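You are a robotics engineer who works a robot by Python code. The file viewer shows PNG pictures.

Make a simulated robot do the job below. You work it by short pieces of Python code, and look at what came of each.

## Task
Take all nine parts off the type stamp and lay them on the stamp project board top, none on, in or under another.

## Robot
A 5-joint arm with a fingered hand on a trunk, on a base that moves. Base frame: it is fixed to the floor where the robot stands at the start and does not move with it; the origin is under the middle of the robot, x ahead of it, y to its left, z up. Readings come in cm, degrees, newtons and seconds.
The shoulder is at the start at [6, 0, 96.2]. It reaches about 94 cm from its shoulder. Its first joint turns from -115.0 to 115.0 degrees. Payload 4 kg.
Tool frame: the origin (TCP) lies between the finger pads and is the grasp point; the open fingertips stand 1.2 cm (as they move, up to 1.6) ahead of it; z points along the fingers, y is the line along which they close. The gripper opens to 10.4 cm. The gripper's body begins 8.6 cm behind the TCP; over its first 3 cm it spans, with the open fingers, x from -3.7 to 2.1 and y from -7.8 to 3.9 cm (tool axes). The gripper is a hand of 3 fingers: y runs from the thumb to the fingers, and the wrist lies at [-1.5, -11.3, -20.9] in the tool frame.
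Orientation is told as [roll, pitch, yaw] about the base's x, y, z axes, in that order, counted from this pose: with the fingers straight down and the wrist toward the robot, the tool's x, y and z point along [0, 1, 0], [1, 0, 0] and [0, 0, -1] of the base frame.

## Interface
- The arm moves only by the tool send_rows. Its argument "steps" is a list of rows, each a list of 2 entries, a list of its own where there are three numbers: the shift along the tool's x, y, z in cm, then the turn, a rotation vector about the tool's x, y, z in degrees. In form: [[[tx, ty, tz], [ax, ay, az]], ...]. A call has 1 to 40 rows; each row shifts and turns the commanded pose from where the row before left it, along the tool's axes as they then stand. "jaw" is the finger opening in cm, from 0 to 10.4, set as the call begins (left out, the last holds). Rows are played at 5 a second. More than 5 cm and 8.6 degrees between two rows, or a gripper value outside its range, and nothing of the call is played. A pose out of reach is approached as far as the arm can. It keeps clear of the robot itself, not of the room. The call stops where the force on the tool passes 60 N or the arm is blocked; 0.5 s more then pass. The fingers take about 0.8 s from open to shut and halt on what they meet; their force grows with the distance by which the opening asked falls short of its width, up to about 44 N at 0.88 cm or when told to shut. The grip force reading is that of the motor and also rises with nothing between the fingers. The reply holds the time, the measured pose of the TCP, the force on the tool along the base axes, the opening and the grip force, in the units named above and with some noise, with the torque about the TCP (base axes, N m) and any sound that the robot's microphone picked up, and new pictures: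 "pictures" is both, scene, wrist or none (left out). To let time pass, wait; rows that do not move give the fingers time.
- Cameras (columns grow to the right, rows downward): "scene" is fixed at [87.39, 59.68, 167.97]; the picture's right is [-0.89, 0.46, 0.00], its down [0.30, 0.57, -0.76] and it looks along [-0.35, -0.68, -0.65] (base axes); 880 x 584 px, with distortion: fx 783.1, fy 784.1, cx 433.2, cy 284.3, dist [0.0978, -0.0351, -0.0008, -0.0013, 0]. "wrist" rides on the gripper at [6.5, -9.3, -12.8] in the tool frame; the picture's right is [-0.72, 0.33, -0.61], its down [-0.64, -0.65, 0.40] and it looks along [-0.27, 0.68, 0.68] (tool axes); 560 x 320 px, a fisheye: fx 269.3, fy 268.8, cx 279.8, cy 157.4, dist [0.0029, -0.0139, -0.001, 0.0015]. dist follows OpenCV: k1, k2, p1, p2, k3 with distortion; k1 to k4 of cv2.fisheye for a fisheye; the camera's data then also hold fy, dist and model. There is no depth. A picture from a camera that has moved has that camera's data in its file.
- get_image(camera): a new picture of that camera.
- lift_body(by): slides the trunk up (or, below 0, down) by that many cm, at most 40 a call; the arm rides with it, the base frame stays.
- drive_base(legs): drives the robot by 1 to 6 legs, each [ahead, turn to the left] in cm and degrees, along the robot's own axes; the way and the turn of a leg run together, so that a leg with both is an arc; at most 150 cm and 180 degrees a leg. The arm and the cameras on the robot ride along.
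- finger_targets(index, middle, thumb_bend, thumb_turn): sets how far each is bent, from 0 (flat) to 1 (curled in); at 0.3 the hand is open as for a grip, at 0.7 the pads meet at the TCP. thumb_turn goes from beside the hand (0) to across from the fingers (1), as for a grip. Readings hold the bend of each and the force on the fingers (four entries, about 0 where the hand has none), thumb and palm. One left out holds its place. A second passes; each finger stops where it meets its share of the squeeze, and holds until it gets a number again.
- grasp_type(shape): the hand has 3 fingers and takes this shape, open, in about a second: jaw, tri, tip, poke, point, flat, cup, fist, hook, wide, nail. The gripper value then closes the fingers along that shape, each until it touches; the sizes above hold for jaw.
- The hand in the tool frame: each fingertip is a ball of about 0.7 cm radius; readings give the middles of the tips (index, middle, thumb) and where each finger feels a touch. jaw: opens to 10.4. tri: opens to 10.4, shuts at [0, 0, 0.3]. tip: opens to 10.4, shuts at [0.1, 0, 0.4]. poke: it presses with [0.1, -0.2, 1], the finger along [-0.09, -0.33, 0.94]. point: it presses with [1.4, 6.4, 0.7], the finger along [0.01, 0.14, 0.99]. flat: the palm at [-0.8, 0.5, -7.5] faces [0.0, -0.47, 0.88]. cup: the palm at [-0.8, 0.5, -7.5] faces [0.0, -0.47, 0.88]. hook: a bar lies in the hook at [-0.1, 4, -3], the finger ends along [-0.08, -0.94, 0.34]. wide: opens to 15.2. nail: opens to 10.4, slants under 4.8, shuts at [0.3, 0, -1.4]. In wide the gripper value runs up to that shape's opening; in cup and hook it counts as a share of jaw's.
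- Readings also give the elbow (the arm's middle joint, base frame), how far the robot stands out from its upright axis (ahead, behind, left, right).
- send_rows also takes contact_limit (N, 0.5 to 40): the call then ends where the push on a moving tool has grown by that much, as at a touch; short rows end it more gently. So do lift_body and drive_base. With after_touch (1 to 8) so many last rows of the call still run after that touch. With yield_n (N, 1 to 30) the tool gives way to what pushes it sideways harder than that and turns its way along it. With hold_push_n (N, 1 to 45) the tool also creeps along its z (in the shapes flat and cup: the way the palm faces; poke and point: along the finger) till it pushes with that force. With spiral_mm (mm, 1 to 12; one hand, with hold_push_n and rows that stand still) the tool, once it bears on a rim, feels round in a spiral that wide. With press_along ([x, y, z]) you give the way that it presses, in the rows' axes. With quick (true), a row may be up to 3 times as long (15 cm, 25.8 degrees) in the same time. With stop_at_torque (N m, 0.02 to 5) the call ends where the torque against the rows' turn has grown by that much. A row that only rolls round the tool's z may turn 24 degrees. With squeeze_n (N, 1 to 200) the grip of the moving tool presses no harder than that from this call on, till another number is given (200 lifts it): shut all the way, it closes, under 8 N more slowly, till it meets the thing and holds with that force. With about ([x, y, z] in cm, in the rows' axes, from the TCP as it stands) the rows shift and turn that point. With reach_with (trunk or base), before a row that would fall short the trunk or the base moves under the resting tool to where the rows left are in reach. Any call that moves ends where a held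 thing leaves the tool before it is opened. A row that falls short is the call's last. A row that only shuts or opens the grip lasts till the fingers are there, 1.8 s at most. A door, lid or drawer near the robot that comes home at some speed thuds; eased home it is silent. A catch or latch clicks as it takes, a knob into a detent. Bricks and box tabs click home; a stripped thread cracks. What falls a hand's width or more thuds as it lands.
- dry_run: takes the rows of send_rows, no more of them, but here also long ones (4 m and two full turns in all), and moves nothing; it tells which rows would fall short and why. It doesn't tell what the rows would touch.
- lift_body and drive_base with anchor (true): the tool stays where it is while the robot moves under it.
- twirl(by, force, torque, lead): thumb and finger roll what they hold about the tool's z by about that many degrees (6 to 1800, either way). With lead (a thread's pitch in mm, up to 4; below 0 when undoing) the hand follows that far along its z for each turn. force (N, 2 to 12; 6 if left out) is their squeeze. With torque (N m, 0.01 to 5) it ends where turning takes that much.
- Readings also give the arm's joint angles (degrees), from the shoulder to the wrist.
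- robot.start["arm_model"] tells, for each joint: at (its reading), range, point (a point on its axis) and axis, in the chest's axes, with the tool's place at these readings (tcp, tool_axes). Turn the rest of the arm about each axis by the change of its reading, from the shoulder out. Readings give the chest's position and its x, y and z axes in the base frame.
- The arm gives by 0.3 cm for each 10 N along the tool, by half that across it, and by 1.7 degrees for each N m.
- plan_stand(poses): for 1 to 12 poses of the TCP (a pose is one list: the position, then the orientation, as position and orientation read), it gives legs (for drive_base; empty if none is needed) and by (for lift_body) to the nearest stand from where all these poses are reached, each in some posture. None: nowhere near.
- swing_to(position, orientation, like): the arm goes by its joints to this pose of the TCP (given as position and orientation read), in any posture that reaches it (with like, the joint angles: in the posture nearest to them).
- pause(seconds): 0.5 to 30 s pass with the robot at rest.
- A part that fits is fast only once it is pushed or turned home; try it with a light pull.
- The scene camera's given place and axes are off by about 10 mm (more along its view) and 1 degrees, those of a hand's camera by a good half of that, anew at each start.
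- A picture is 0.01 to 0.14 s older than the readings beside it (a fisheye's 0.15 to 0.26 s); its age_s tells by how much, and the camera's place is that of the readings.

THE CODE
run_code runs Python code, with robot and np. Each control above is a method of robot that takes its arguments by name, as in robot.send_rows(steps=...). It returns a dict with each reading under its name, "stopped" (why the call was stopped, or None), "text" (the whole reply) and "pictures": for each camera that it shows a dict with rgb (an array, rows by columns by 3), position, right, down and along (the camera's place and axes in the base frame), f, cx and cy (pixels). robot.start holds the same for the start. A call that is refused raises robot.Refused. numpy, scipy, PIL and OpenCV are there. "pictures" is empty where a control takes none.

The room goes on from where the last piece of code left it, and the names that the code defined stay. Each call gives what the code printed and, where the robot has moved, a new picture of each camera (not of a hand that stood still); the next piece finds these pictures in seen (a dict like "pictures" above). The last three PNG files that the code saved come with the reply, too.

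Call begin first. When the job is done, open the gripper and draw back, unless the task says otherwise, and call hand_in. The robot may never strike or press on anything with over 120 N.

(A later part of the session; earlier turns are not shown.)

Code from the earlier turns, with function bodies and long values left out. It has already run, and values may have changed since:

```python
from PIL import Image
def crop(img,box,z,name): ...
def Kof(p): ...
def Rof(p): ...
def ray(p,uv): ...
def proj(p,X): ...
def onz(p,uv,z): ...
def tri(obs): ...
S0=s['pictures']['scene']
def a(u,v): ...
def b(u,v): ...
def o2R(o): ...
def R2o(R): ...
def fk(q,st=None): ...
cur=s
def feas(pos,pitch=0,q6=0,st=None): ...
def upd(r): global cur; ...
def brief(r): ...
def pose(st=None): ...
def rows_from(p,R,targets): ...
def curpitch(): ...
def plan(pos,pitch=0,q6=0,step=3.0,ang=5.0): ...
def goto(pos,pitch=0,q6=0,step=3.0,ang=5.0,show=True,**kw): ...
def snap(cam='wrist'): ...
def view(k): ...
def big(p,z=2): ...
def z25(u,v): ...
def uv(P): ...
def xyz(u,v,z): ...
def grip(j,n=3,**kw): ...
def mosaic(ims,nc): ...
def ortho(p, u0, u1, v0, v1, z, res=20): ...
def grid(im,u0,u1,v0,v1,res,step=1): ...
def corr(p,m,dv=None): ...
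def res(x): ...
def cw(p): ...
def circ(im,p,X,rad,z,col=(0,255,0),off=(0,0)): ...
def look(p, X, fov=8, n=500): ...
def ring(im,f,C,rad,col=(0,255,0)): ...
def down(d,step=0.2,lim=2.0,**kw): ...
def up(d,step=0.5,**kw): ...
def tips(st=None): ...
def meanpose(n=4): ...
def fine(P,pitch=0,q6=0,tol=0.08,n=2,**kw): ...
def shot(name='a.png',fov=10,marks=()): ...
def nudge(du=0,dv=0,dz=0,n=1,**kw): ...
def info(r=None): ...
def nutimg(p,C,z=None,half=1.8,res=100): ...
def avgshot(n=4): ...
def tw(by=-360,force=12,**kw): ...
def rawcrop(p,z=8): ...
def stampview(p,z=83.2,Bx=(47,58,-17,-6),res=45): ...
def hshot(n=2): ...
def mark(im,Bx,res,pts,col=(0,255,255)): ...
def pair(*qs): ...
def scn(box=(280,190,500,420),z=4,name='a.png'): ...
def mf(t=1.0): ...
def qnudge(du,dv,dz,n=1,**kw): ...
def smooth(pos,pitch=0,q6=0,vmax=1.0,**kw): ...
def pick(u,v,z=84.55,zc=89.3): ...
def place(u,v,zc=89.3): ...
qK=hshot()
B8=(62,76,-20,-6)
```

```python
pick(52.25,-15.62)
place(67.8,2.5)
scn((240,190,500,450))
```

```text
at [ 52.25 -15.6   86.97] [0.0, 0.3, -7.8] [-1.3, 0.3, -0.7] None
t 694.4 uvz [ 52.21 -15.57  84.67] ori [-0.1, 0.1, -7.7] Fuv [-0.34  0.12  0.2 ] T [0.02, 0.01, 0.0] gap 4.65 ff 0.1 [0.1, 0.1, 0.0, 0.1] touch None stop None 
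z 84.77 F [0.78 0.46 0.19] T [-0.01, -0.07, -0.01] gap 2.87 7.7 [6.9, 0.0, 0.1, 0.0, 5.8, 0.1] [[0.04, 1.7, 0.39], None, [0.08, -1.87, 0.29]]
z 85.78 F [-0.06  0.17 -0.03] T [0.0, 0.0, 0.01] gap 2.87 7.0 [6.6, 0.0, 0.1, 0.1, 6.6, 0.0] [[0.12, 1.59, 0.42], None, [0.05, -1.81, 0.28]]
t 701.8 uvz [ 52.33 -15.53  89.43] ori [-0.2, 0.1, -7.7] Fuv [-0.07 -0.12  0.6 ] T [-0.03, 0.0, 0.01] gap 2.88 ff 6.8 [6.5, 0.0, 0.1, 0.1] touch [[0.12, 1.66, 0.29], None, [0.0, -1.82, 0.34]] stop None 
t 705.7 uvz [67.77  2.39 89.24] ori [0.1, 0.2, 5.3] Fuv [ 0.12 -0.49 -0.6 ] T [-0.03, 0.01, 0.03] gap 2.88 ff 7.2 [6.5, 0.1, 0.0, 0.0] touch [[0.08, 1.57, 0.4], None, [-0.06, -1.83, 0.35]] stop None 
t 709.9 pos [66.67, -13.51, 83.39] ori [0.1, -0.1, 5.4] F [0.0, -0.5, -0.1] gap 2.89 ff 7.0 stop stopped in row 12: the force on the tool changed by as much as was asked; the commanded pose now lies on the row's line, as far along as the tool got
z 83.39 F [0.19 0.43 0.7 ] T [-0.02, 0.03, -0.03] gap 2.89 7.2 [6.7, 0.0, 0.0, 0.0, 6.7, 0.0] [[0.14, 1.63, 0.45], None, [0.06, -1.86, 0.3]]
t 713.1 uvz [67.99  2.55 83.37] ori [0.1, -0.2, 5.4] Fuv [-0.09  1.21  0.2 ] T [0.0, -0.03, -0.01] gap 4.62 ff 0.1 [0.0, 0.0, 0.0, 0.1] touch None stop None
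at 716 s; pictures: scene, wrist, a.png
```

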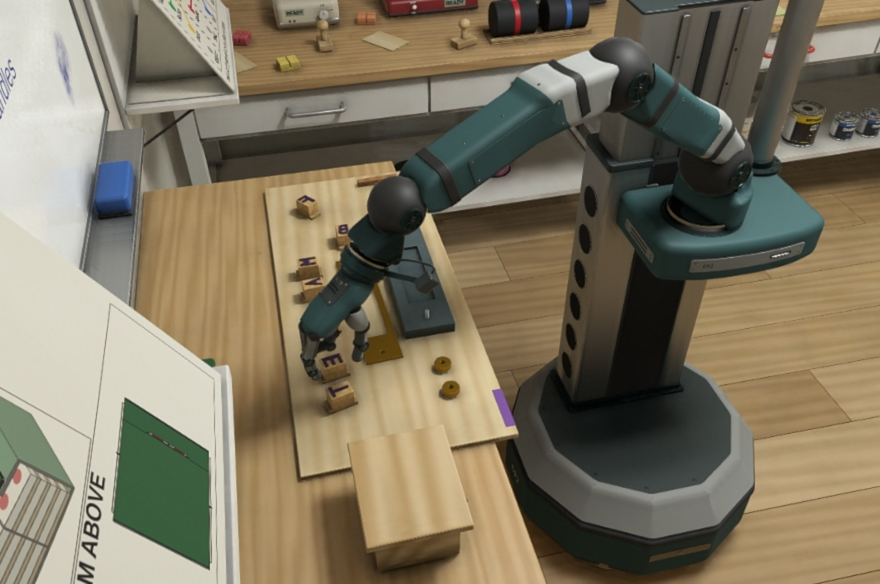

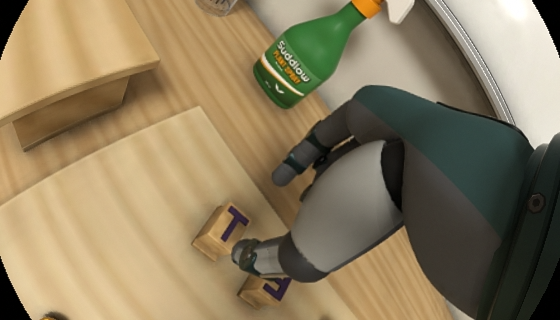

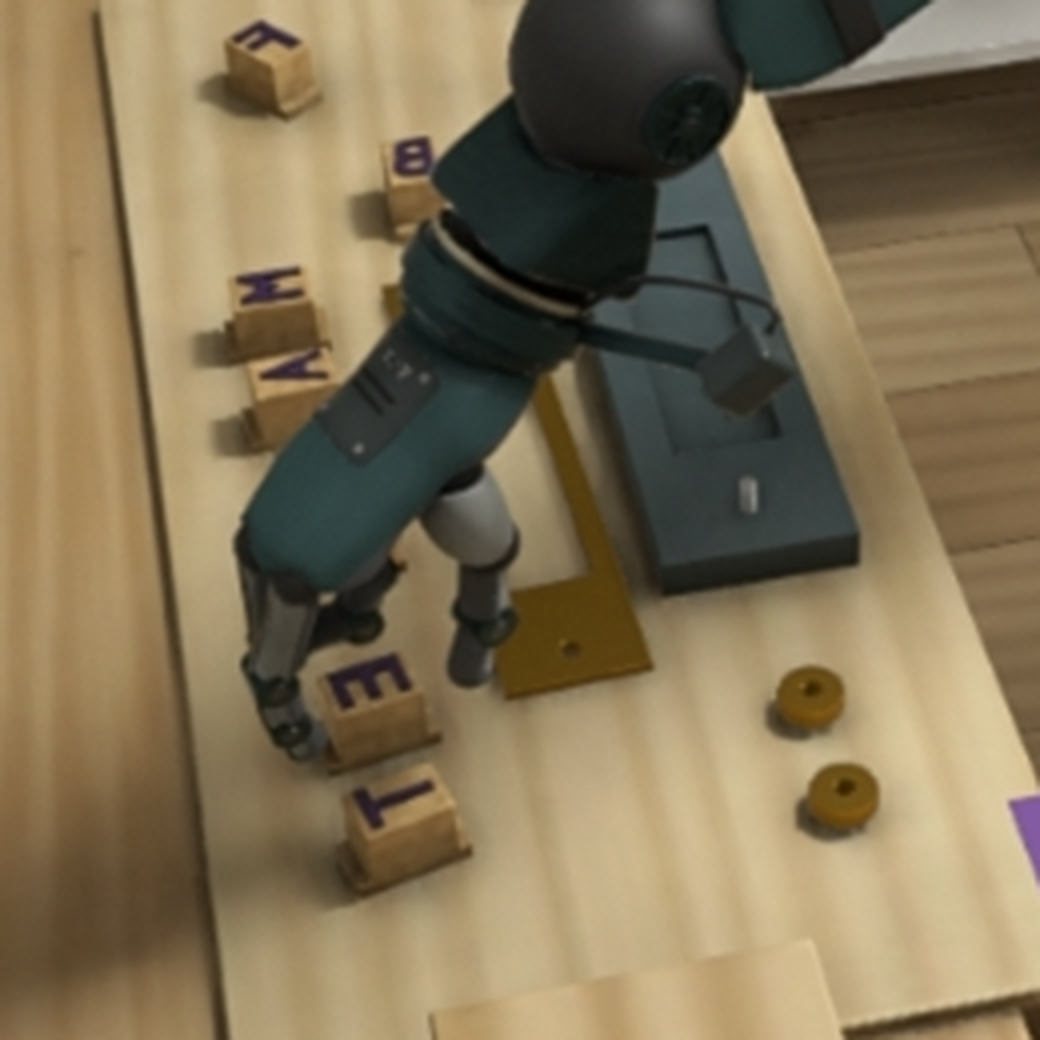

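```python
pick(68.1,-12.95,z=83.25,zc=88.0)
place(68.4,-9.5,zc=88.0)
goto(xyz(60,-20,97),step=2.5);upd(robot.pause(seconds=1));qa=hshot()
goto(xyz(58,-4,97),step=2.5);upd(robot.pause(seconds=1));qb=hshot()
B9=(43,78,-42,16)
Image.fromarray(mosaic([grid(ortho(x,*B9,80.9,20),*B9,20,5) for x in (qa,qb)],1)).save('c.png')
```

```text
at [ 68.15 -12.96  85.68] [0.1, 0.0, -7.1] [-0.3, 0.3, 0.2] None
t 721.2 uvz [ 68.14 -12.95  83.33] ori [0.1, 0.0, -7.1] Fuv [ 0.41 -0.    0.  ] T [-0.03, -0.01, 0.0] gap 4.74 ff 0.0 [0.0, 0.0, 0.1, 0.1] touch None stop None 
z 83.3 F [-0.36  0.14 -0.28] T [0.0, -0.01, 0.0] gap 3.06 7.2 [6.6, 0.0, 0.0, 0.0, 6.5, 0.0] [[-0.03, 1.52, 0.34], None, [0.0, -1.9, 0.29]]
z 84.28 F [ 0.03  0.22 -0.11] T [0.03, -0.01, -0.01] gap 3.06 7.4 [6.5, 0.0, 0.0, 0.0, 6.5, 0.0] [[0.04, 1.46, 0.39], None, [-0.05, -1.93, 0.24]]
t 728.8 uvz [ 68.06 -12.94  88.02] ori [0.1, 0.0, -7.1] Fuv [ 0.17  0.14 -0.6 ] T [-0.03, -0.01, 0.01] gap 3.05 ff 7.5 [6.6, 0.0, 0.0, 0.0] touch [[0.0, 1.61, 0.4], None, [-0.02, -1.86, 0.26]] stop None 
t 729.8 uvz [68.37 -9.49 87.93] ori [-0.1, 0.0, -3.9] Fuv [1.07 0.26 0.2 ] T [0.0, 0.02, 0.01] gap 3.05 ff 7.4 [6.6, 0.1, 0.0, 0.0] touch [[-0.04, 1.54, 0.36], None, [0.03, -1.84, 0.16]] stop None 
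t 734.4 pos [64.41, -25.34, 83.2] ori [-0.1, 0.0, -3.9] F [-0.5, -0.4, -0.6] gap 3.09 ff 7.0 stop stopped in row 14: the force on the tool changed by as much as was asked; the commanded pose now lies on the row's line, as far along as the tool got
z 83.2 F [-0.31 -0.11  0.92] T [0.01, 0.03, -0.02] gap 3.09 6.5 [6.4, 0.0, 0.1, 0.0, 6.8, 0.1] [[0.03, 1.58, 0.31], None, [-0.04, -1.85, 0.15]]
t 737.7 uvz [68.48 -9.47 83.08] ori [-0.1, 0.0, -3.9] Fuv [ 0.85 -0.1  -0.1 ] T [0.0, 0.03, -0.01] gap 4.71 ff 0.0 [0.0, 0.0, 0.0, 0.0] touch None stop None 
t 742.1 pos [53.65, -33.51, 96.81] ori [0.2, -0.5, -13.0] F [0.7, 0.2, 0.7] gap 4.71 ff 0.0 stop None
t 744.9 pos [55.44, -17.78, 96.88] ori [-0.1, 0.2, 2.5] F [0.2, 0.8, 0.4] gap 4.71 ff 0.0 stop None
at 746 s; pictures: scene, wrist, c.png
```

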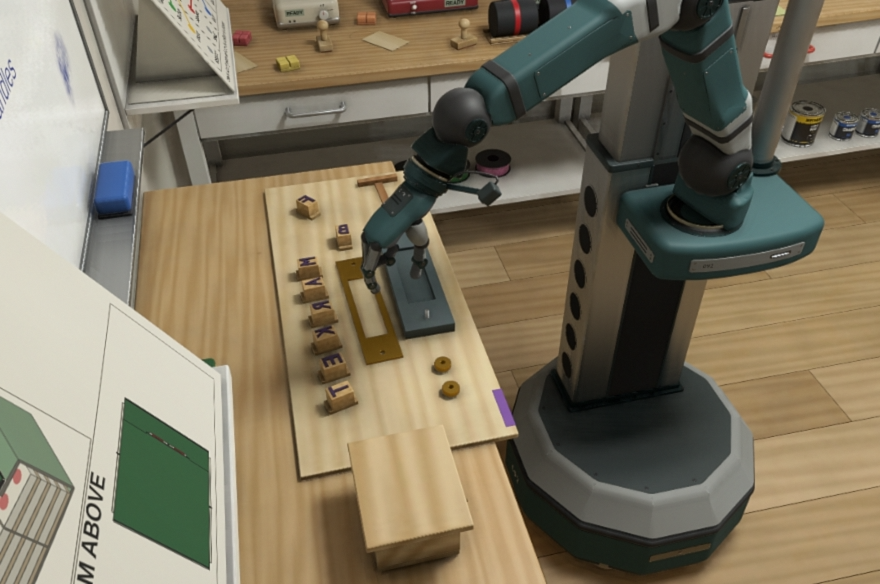

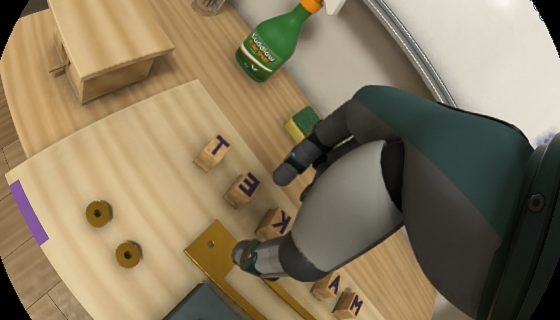

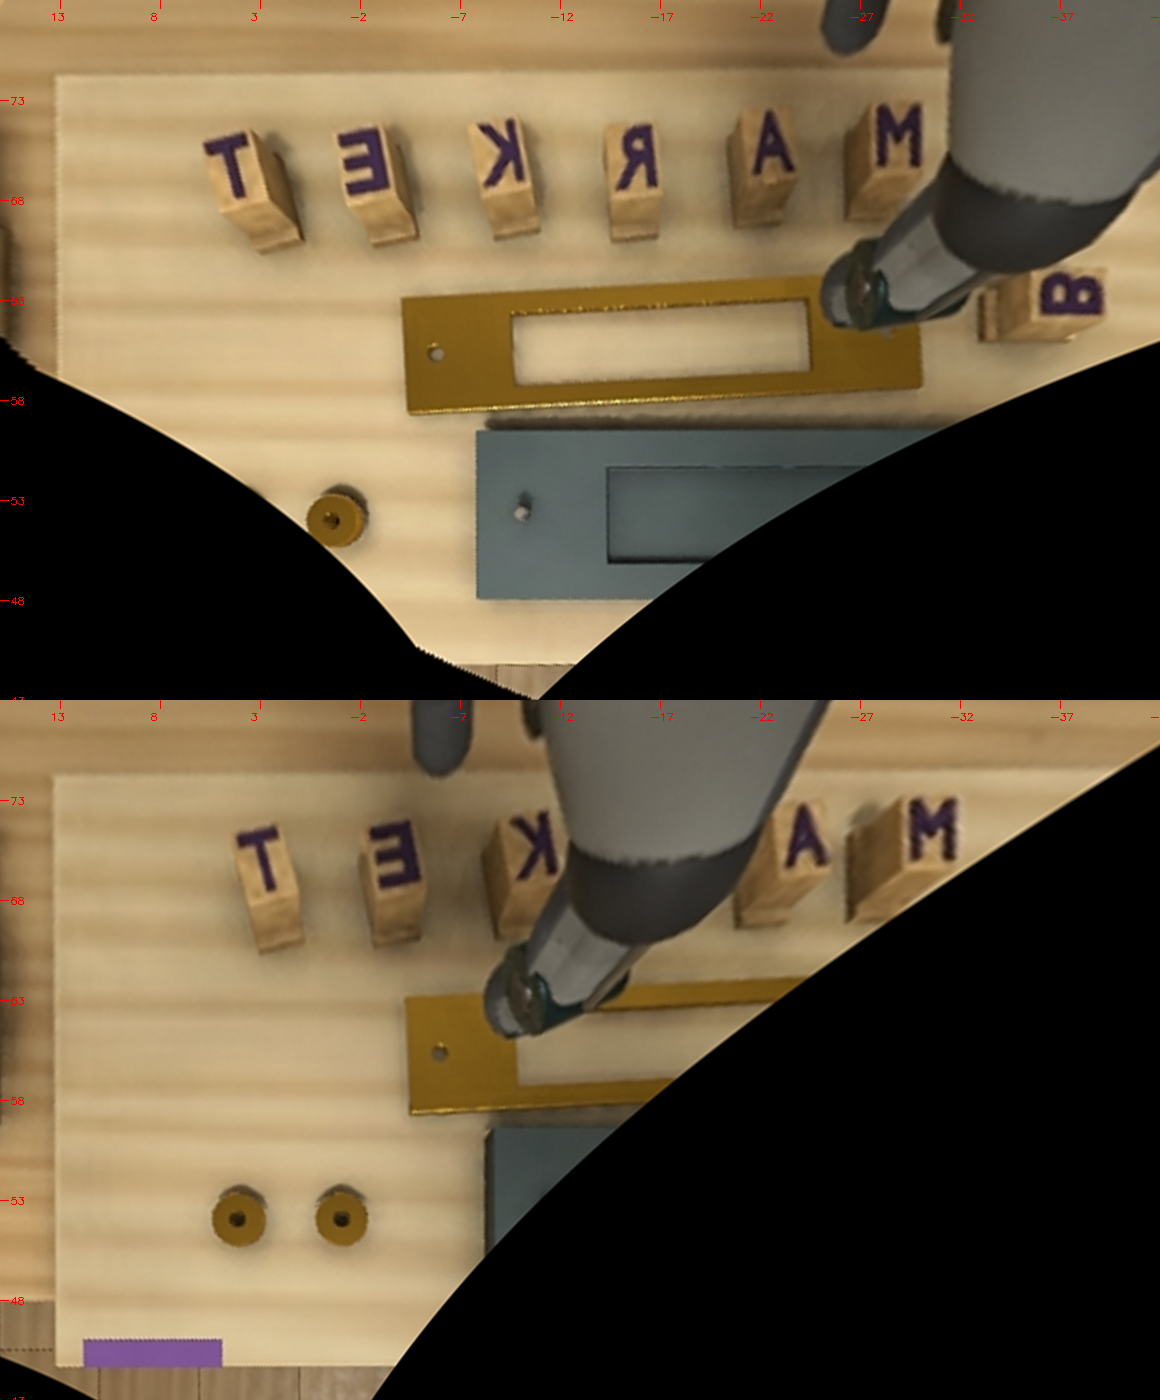

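```python
goto(xyz(52,-20,108),step=3)
r=upd(robot.grasp_type(shape='jaw'));r=grip(10.4,3,squeeze_n=200)
goto(xyz(36,-52,110),step=3);upd(robot.pause(seconds=2));info()
e=snap('scene')['rgb']
box=(230,140,560,580)
f=lambda im:np.array(Image.fromarray(im).crop(box).resize((825,1100),Image.LANCZOS))
Image.fromarray(np.hstack([f(S0['rgb']),f(e)])).save('c.png')
```

```text
t 747.8 pos [45.79, -31.61, 108.12] ori [0.0, -0.3, -12.5] F [0.3, -0.2, -0.5] gap 4.71 ff 0.0 stop None
t 752.4 pos [32.81, -46.9, 109.22] ori [0.1, 0.1, -35.5] F [-0.5, -0.1, 0.8] gap 9.45 ff 0.0 stop None
t 754.5 uvz [ 42.9  -37.86 109.22] ori [0.1, 0.1, -35.5] Fuv [ 0.68 -0.25  0.2 ] T [-0.01, 0.04, 0.01] gap 9.45 ff 0.0 [0.0, 0.0, 0.0, 0.0] touch None stop None
at 755 s; pictures: scene, wrist, c.png
```

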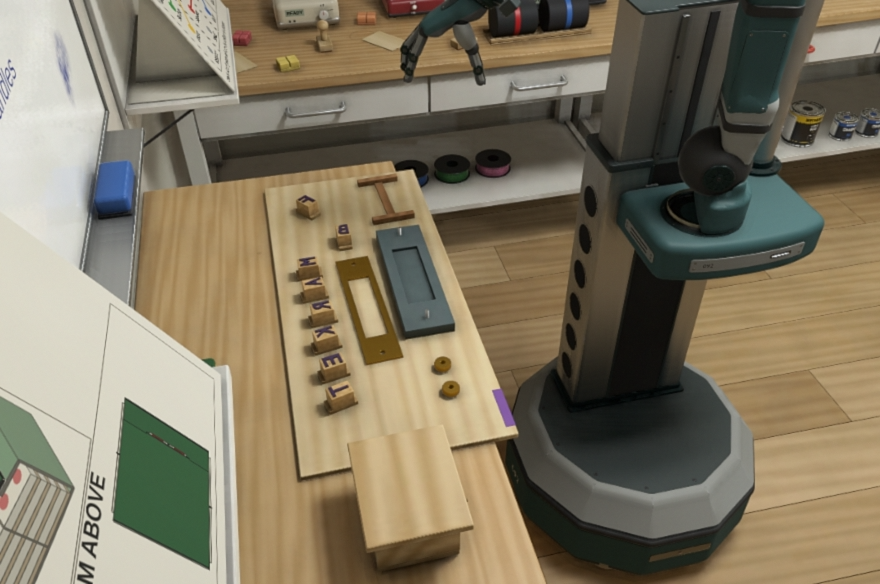

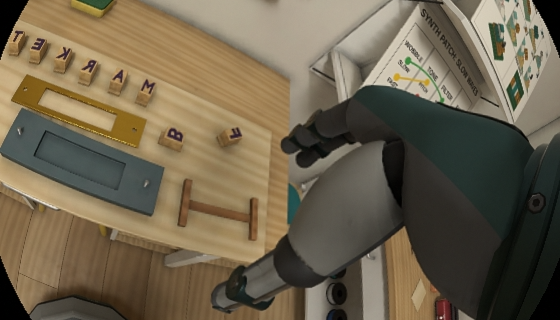

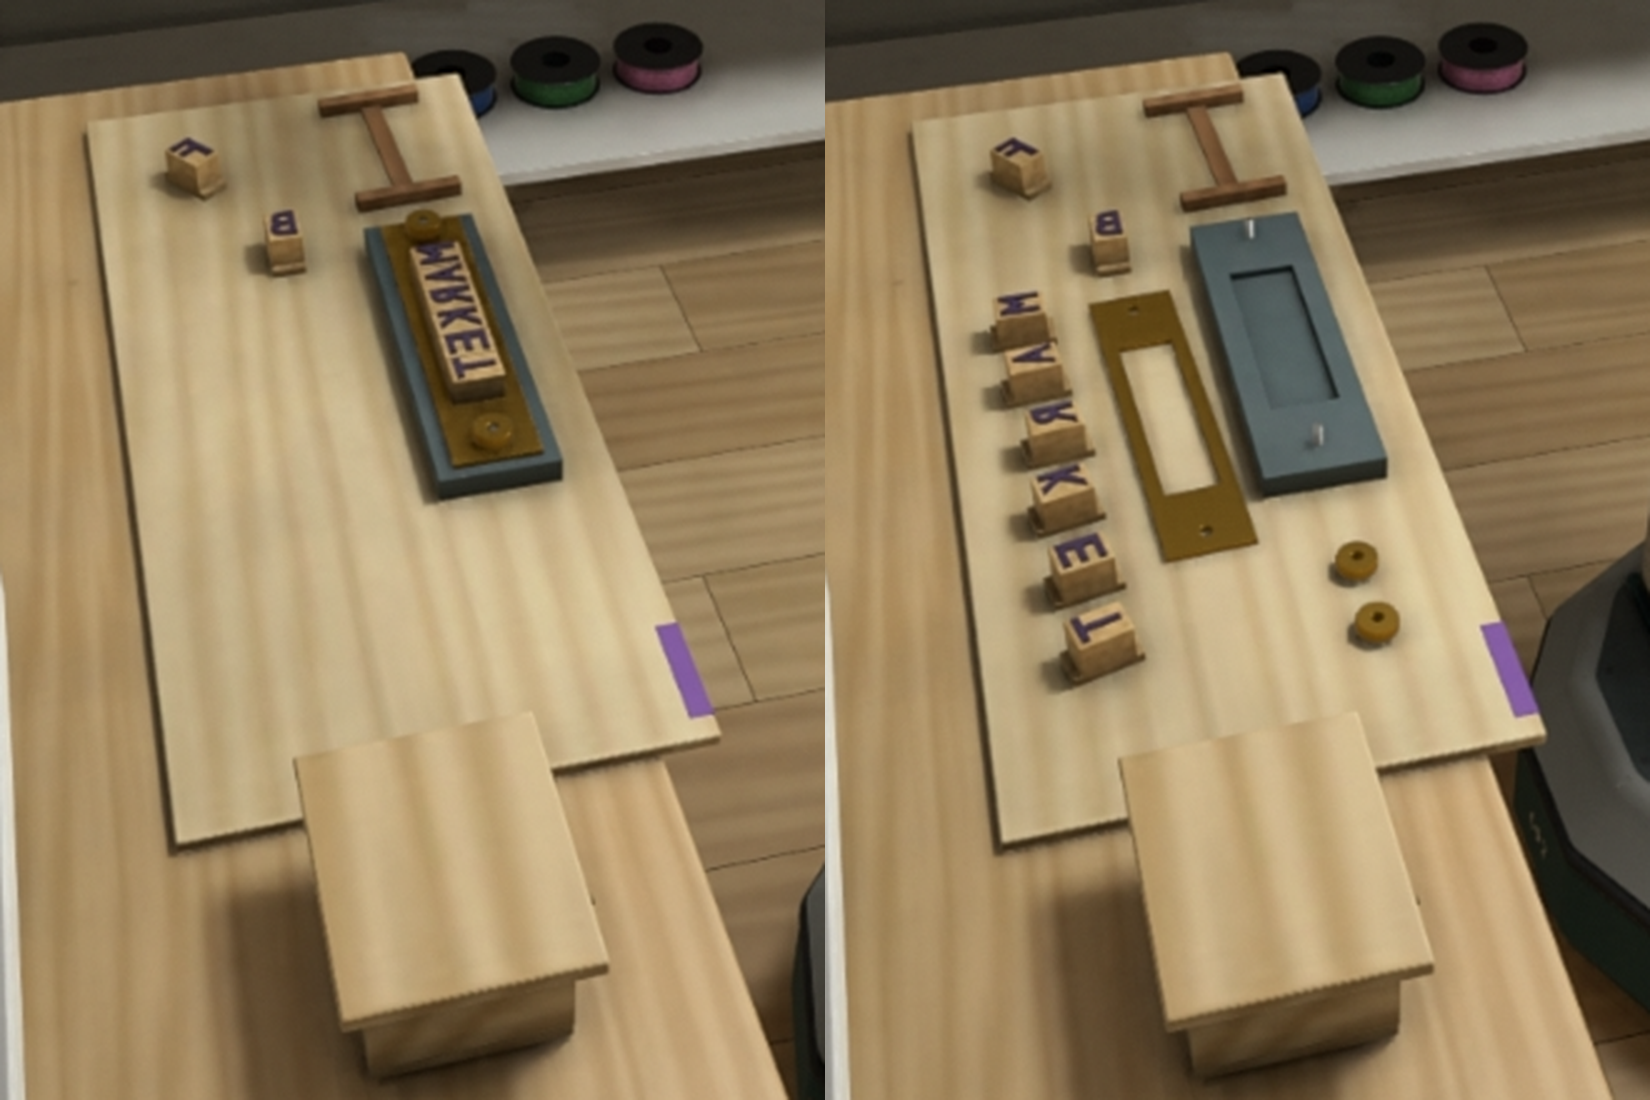

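```python
print(cur['joint angles'])
r=goto(xyz(44,-24,111),step=2.5,jaw=10.4);upd(robot.pause(seconds=1.5));info();print(cur['joint angles'])
```

```text
[112.3, -8.9, 0.0, 105.1, 0.0, 46.9, 0.2]
t 758.6 pos [37.16, -33.91, 111.07] ori [0.0, -0.1, -17.7] F [0.3, -0.2, -0.4] gap 9.45 ff 0.0 stop None
t 760.2 uvz [ 44.08 -24.23 111.06] ori [-0.2, 0.1, -17.7] Fuv [0.1  0.02 1.1 ] T [0.0, 0.01, 0.04] gap 9.45 ff 0.0 [0.1, 0.1, 0.1, 0.0] touch None stop None 
[94.8, -11.6, 0.0, 104.7, 0.0, 49.8, -0.1]
at 760 s; pictures: scene, wrist
```

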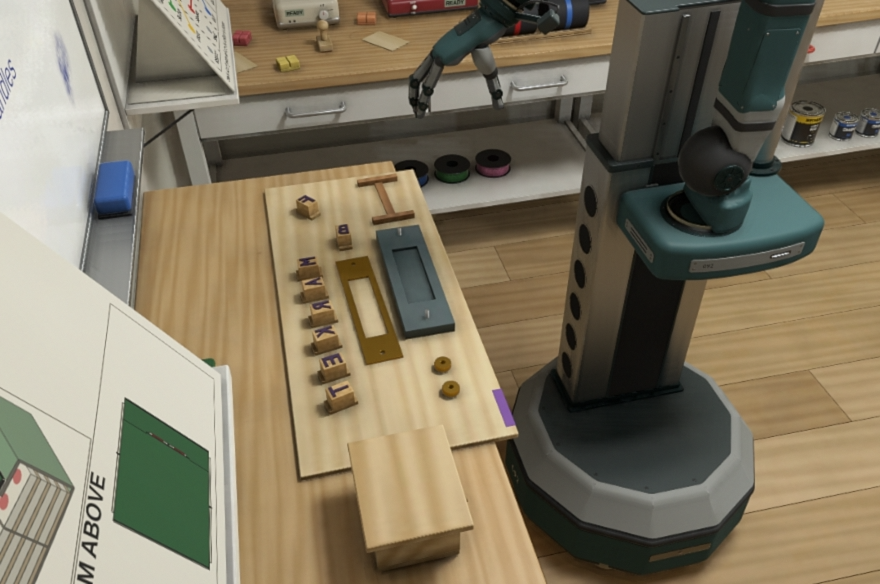

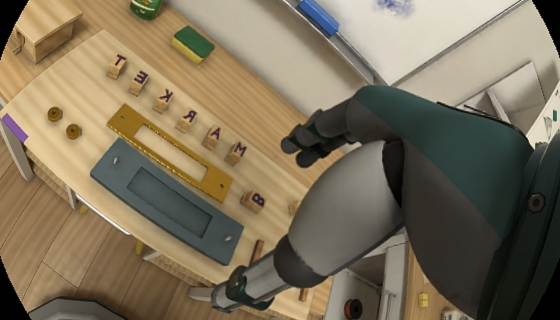

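Request:
hand_in()

```text
Handed in.
```

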